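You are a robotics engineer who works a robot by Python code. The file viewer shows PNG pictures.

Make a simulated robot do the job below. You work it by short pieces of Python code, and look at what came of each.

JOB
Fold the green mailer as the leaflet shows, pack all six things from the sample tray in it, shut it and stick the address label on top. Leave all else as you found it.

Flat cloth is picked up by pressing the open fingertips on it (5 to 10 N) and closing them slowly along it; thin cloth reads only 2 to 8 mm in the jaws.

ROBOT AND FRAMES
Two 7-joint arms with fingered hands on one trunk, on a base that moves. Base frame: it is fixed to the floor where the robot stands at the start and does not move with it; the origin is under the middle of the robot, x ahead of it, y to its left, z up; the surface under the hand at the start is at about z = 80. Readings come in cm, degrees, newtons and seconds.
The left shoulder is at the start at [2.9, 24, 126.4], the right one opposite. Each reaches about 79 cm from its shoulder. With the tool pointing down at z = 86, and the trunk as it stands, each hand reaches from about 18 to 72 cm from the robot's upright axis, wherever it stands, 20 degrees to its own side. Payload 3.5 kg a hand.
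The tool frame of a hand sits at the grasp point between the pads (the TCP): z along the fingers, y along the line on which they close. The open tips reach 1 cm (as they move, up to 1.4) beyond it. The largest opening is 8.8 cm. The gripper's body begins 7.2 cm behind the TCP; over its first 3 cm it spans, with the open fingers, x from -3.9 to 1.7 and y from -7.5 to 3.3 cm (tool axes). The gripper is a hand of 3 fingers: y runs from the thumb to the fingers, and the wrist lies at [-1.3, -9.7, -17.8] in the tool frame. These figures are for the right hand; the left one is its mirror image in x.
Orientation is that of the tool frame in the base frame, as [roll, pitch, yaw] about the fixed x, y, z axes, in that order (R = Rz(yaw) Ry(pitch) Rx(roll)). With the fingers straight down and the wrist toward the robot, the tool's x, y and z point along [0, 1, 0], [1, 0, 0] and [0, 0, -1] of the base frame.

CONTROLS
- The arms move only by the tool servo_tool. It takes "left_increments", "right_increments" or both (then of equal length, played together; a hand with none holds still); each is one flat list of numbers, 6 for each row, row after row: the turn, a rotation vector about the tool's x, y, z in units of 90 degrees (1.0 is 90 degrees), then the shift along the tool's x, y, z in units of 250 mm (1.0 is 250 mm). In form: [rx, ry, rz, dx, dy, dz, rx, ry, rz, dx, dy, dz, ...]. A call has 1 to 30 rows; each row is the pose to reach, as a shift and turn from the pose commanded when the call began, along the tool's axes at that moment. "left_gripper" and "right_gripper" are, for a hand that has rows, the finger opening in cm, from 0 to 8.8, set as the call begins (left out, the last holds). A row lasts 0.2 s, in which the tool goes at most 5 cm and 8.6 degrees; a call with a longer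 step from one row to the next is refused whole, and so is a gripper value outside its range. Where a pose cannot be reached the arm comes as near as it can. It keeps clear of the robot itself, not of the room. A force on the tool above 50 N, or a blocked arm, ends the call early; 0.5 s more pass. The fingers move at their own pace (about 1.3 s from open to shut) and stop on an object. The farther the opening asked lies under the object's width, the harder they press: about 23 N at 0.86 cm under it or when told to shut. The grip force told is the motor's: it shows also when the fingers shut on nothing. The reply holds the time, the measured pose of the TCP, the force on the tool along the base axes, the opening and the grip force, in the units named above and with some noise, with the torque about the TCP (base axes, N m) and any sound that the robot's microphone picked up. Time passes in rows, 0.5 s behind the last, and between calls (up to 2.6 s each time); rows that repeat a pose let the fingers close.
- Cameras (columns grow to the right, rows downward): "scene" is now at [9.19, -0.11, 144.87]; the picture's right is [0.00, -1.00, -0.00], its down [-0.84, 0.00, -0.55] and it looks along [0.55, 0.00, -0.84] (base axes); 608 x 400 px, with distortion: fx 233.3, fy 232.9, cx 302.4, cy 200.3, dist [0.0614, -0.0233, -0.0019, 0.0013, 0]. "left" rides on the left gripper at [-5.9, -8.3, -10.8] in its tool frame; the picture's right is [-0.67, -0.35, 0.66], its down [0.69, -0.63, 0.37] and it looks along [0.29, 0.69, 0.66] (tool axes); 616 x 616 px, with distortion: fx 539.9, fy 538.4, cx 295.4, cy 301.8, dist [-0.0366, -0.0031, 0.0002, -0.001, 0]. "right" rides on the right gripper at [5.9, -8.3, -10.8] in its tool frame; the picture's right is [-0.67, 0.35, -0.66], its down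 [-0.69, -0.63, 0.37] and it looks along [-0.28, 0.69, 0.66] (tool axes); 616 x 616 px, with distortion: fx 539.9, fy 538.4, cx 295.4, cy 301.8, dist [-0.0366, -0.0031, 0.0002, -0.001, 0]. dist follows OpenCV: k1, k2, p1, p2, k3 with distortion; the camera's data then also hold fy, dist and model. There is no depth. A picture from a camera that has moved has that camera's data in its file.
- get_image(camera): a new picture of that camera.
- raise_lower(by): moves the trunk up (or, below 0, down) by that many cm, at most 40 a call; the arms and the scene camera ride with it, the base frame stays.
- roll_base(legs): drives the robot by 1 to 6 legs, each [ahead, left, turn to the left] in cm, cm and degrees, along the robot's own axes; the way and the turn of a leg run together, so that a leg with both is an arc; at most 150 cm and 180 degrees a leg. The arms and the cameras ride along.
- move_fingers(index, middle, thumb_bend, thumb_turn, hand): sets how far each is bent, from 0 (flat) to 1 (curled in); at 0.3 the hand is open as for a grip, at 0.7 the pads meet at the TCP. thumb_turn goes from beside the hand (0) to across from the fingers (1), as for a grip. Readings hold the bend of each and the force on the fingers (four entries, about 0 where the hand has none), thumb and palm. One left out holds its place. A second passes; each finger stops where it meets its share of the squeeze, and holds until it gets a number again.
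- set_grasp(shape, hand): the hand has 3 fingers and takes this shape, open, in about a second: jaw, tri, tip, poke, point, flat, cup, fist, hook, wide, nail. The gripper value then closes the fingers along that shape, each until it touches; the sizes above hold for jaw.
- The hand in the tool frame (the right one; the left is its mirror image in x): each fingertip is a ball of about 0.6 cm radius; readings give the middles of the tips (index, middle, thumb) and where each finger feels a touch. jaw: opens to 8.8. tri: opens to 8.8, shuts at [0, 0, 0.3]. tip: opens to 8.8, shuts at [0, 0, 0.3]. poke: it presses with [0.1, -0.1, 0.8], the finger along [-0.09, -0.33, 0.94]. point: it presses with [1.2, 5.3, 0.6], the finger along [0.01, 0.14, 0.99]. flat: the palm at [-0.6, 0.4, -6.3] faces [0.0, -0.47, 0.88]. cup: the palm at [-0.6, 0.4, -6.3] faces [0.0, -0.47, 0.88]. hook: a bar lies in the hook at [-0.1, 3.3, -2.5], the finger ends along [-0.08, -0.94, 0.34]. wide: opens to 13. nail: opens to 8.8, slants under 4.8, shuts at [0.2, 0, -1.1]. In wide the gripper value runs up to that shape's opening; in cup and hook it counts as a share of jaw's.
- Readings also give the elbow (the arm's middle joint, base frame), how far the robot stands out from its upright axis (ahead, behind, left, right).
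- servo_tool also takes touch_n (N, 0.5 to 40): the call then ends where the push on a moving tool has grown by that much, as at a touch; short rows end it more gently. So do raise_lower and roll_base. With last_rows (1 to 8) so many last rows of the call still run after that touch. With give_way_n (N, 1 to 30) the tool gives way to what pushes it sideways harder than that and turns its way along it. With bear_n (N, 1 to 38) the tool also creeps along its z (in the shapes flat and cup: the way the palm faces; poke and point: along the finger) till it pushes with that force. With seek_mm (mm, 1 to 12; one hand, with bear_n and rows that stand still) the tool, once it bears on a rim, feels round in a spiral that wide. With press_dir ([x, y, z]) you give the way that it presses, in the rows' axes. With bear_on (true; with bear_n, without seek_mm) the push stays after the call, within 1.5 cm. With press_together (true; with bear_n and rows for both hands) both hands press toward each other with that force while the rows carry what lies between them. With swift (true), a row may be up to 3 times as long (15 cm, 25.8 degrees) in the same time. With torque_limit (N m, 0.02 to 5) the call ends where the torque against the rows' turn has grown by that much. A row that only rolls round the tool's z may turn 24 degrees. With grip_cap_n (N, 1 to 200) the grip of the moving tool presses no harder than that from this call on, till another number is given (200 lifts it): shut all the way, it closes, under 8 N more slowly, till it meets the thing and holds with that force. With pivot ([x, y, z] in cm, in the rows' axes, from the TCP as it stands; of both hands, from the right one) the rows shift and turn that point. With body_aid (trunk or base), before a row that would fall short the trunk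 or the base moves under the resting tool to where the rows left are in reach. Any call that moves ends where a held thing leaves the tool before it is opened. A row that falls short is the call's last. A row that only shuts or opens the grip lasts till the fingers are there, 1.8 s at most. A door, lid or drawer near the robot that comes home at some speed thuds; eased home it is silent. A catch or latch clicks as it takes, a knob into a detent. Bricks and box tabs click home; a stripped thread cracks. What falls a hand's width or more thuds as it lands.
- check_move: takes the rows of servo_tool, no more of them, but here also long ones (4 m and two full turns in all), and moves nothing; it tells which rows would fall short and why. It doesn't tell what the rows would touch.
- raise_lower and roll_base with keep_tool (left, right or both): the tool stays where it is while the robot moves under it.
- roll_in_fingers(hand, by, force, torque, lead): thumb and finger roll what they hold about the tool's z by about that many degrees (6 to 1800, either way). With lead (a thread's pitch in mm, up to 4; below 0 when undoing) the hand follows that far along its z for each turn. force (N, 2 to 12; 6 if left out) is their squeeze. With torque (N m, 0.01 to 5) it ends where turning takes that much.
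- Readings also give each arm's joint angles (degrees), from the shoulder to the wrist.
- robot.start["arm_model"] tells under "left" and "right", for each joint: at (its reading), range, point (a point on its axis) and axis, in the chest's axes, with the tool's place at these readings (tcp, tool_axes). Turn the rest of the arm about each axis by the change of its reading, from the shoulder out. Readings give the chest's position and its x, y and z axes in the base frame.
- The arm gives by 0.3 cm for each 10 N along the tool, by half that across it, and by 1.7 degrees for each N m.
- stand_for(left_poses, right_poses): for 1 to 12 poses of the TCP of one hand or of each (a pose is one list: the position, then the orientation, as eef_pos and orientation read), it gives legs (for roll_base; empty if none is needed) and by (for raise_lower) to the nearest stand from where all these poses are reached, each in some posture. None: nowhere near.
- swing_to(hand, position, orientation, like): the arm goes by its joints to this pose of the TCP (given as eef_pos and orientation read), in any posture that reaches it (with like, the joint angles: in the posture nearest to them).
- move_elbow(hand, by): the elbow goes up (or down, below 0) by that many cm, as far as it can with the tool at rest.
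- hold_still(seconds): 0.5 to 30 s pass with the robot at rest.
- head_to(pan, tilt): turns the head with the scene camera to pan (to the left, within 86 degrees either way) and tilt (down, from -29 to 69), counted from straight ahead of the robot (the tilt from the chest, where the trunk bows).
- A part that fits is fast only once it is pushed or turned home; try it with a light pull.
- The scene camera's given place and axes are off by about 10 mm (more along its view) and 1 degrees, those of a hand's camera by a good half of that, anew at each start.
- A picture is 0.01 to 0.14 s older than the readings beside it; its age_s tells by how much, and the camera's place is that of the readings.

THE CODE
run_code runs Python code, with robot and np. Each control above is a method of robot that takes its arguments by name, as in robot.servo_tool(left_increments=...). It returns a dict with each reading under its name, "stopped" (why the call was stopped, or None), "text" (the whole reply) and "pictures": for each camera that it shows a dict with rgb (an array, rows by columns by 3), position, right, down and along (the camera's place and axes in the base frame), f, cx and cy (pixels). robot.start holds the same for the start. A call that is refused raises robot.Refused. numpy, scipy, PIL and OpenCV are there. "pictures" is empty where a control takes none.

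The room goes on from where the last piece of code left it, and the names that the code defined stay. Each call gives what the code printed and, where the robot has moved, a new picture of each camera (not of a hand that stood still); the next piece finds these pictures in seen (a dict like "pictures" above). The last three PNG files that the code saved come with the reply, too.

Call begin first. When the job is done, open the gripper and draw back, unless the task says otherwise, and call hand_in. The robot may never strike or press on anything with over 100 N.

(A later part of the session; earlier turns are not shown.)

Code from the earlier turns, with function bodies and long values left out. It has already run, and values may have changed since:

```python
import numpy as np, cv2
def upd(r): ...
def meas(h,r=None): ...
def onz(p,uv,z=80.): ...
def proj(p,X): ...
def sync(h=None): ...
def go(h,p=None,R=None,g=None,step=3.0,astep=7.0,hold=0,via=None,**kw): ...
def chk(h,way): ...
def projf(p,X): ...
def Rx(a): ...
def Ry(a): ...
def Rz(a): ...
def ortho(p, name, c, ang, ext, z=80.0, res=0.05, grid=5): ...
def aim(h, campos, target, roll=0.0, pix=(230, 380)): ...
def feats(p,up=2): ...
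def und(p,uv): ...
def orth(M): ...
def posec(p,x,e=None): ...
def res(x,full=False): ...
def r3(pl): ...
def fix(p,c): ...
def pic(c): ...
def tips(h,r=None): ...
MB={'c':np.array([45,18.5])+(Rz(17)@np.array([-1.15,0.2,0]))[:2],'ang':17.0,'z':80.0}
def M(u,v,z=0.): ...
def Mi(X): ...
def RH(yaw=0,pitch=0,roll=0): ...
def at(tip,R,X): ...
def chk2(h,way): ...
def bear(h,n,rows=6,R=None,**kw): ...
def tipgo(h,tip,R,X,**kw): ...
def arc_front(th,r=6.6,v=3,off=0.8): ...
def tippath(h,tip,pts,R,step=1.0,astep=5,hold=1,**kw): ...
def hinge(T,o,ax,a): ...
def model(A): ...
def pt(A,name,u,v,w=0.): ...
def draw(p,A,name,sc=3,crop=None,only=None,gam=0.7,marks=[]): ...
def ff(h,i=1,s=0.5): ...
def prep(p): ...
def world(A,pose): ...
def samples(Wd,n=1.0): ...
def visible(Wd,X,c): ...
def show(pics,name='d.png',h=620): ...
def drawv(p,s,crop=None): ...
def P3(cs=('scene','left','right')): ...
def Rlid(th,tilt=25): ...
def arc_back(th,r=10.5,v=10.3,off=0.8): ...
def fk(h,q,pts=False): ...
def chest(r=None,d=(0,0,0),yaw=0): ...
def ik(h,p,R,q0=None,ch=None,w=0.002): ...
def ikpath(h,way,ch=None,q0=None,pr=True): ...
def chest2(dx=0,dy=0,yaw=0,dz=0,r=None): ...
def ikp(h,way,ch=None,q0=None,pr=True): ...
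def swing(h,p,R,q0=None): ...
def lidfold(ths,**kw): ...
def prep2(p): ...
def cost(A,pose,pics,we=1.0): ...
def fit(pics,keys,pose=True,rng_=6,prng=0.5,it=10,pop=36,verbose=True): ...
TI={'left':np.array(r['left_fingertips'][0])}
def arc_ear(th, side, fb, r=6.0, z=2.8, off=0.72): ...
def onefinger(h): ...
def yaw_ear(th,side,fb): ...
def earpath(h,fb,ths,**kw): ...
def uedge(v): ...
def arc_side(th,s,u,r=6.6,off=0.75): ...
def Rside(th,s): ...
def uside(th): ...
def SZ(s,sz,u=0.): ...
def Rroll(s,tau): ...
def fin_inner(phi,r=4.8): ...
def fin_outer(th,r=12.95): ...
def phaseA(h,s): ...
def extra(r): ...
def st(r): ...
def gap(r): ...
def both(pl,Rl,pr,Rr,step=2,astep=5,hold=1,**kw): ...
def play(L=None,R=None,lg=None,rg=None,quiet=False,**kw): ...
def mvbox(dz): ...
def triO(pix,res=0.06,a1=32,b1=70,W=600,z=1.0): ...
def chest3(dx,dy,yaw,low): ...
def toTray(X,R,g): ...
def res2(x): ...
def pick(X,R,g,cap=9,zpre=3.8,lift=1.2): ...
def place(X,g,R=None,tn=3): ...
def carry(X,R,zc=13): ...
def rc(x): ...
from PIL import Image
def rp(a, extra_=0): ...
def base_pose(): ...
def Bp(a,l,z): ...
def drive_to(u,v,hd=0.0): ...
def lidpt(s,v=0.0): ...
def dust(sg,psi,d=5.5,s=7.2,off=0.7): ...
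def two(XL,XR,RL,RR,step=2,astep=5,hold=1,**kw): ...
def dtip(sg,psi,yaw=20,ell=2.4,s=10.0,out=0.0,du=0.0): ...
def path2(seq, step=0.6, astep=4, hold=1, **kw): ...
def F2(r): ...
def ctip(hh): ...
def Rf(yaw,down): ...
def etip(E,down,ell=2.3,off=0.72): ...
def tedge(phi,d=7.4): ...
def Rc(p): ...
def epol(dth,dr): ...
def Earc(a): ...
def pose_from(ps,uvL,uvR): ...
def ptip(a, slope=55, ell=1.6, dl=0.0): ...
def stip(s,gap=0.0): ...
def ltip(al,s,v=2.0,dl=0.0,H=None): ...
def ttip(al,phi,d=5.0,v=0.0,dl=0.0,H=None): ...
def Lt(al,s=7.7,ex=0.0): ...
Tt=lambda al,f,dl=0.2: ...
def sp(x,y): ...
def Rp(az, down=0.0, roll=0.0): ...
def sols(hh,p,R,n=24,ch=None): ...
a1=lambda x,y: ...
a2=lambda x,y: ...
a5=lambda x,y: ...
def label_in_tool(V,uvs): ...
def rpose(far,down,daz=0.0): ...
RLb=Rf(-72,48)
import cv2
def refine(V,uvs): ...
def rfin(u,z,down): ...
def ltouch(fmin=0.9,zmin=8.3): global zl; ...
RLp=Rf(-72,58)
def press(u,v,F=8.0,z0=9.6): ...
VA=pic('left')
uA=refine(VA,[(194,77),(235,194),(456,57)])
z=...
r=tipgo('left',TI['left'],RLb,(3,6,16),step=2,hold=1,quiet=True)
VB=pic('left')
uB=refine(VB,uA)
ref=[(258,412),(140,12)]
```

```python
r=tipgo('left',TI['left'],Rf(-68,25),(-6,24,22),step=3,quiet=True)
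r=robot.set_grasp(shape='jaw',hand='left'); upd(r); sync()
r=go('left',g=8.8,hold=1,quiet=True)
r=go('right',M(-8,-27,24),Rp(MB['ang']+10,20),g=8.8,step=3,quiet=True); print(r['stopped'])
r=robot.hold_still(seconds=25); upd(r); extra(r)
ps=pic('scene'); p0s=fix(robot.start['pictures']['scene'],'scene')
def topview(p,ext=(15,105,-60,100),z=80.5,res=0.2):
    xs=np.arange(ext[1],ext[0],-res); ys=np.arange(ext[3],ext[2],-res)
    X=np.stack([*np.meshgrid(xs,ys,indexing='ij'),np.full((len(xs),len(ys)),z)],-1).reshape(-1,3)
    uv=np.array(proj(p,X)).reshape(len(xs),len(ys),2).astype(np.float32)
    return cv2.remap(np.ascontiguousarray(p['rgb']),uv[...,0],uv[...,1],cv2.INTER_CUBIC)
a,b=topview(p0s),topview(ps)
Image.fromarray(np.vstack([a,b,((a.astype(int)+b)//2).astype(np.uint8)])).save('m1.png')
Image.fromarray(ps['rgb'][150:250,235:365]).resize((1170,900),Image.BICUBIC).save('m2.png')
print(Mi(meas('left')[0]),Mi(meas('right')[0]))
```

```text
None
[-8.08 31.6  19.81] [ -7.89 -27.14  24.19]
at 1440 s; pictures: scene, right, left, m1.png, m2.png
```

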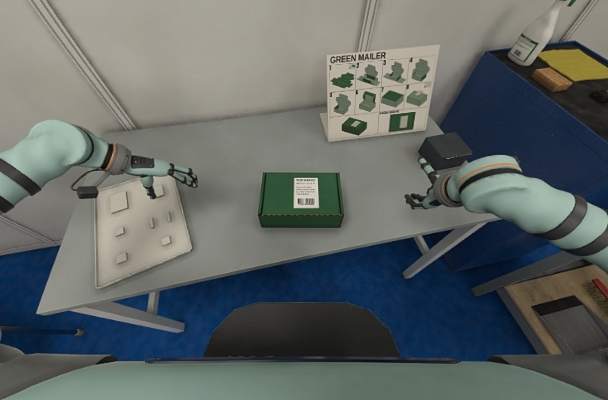

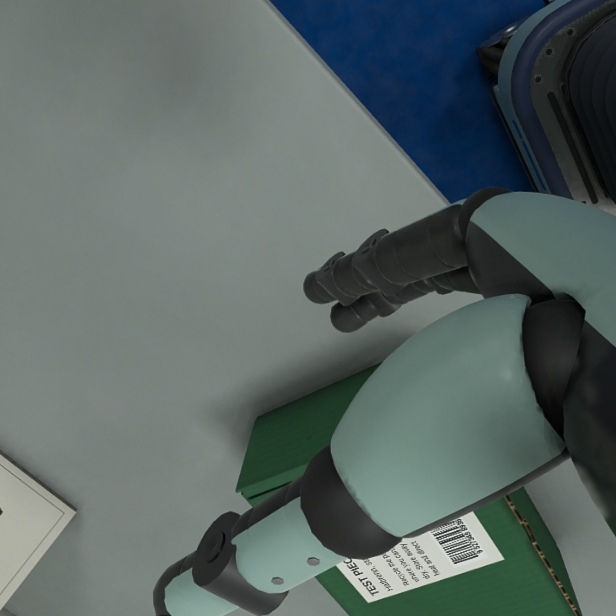

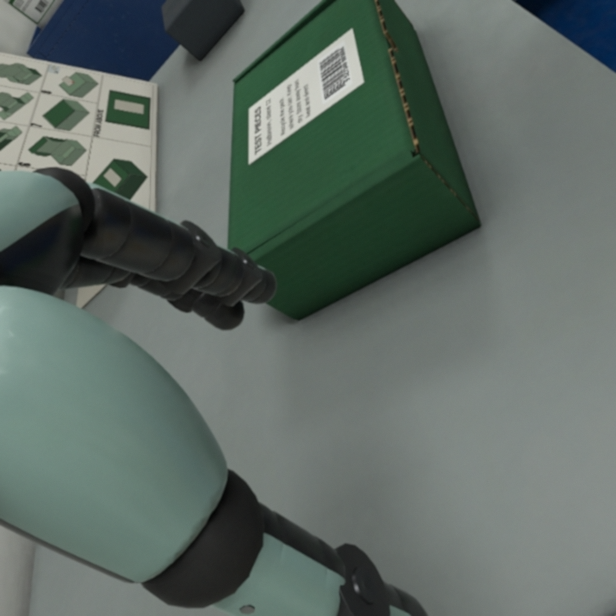

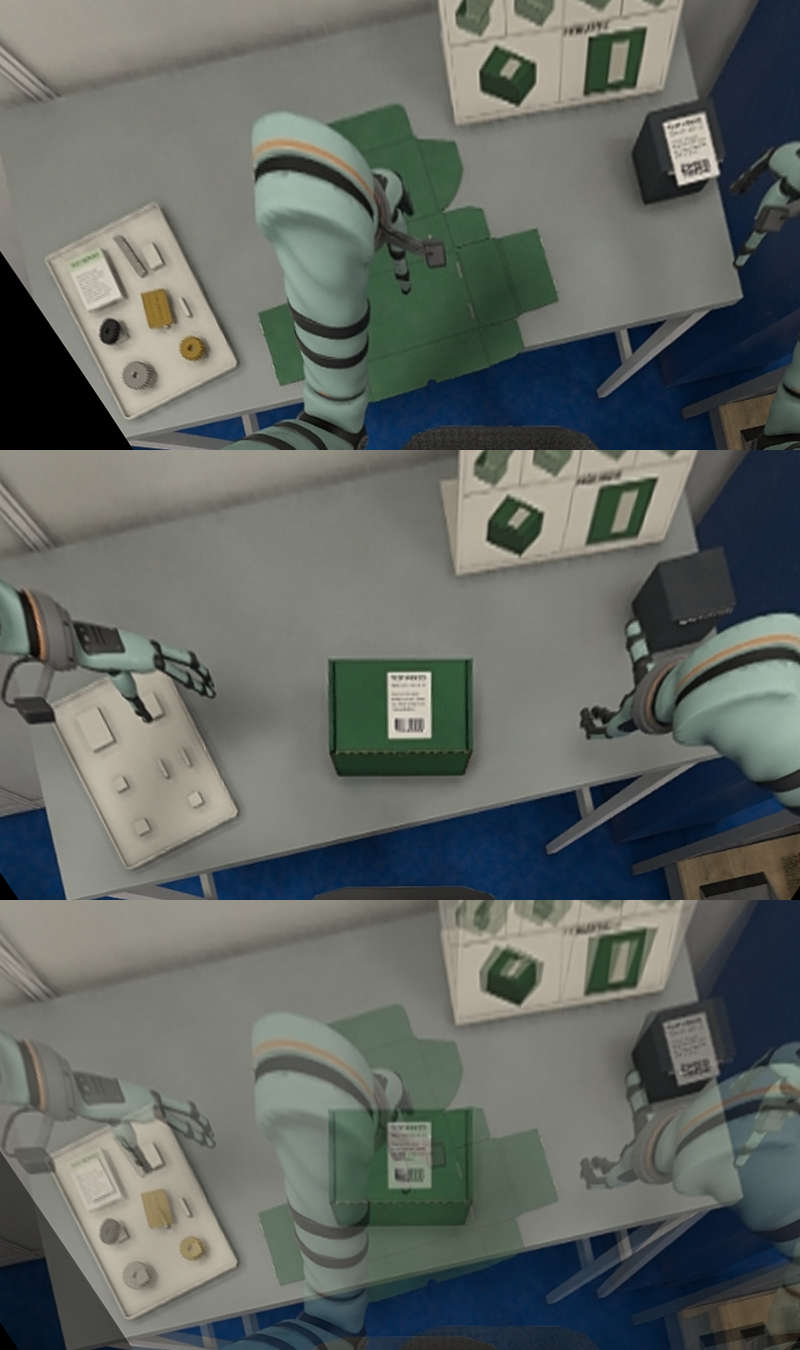

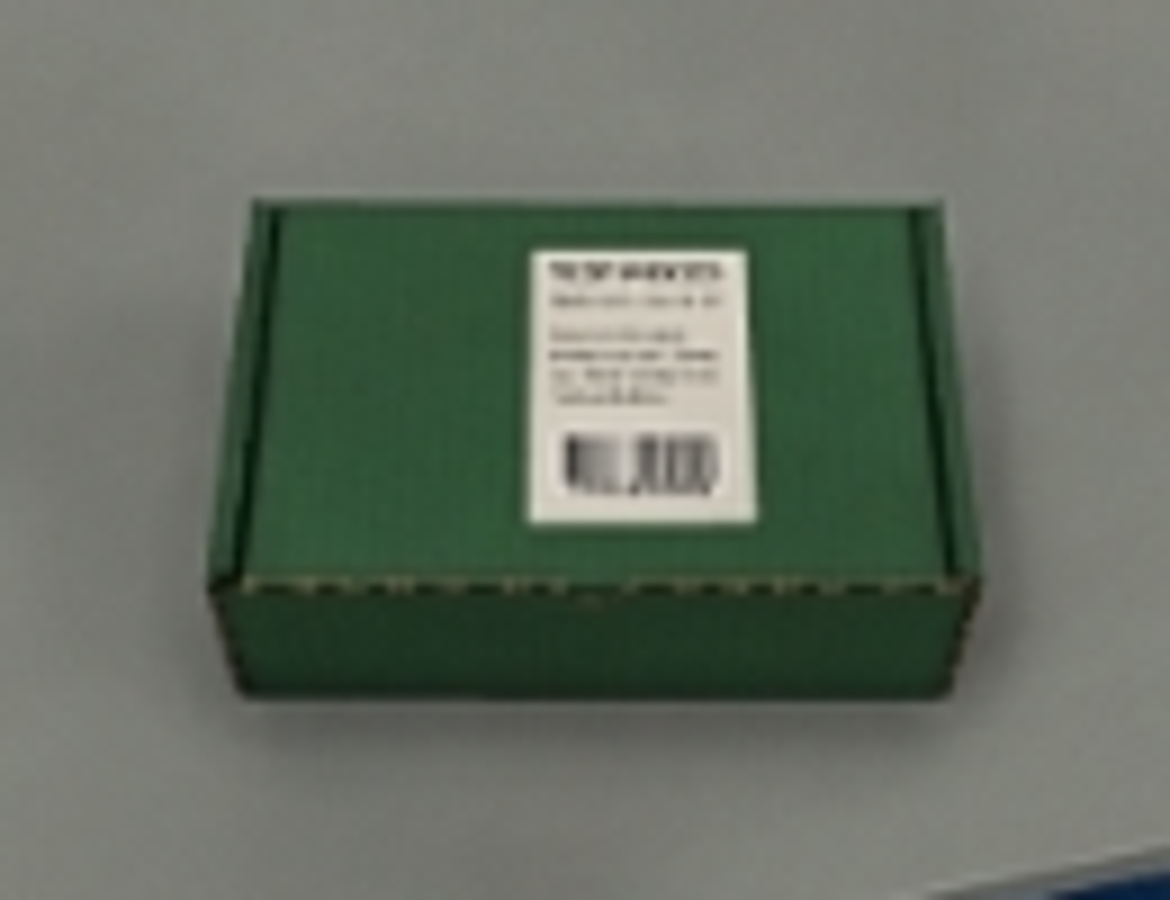

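Request:
hand_in()

```text
Handed in.
```

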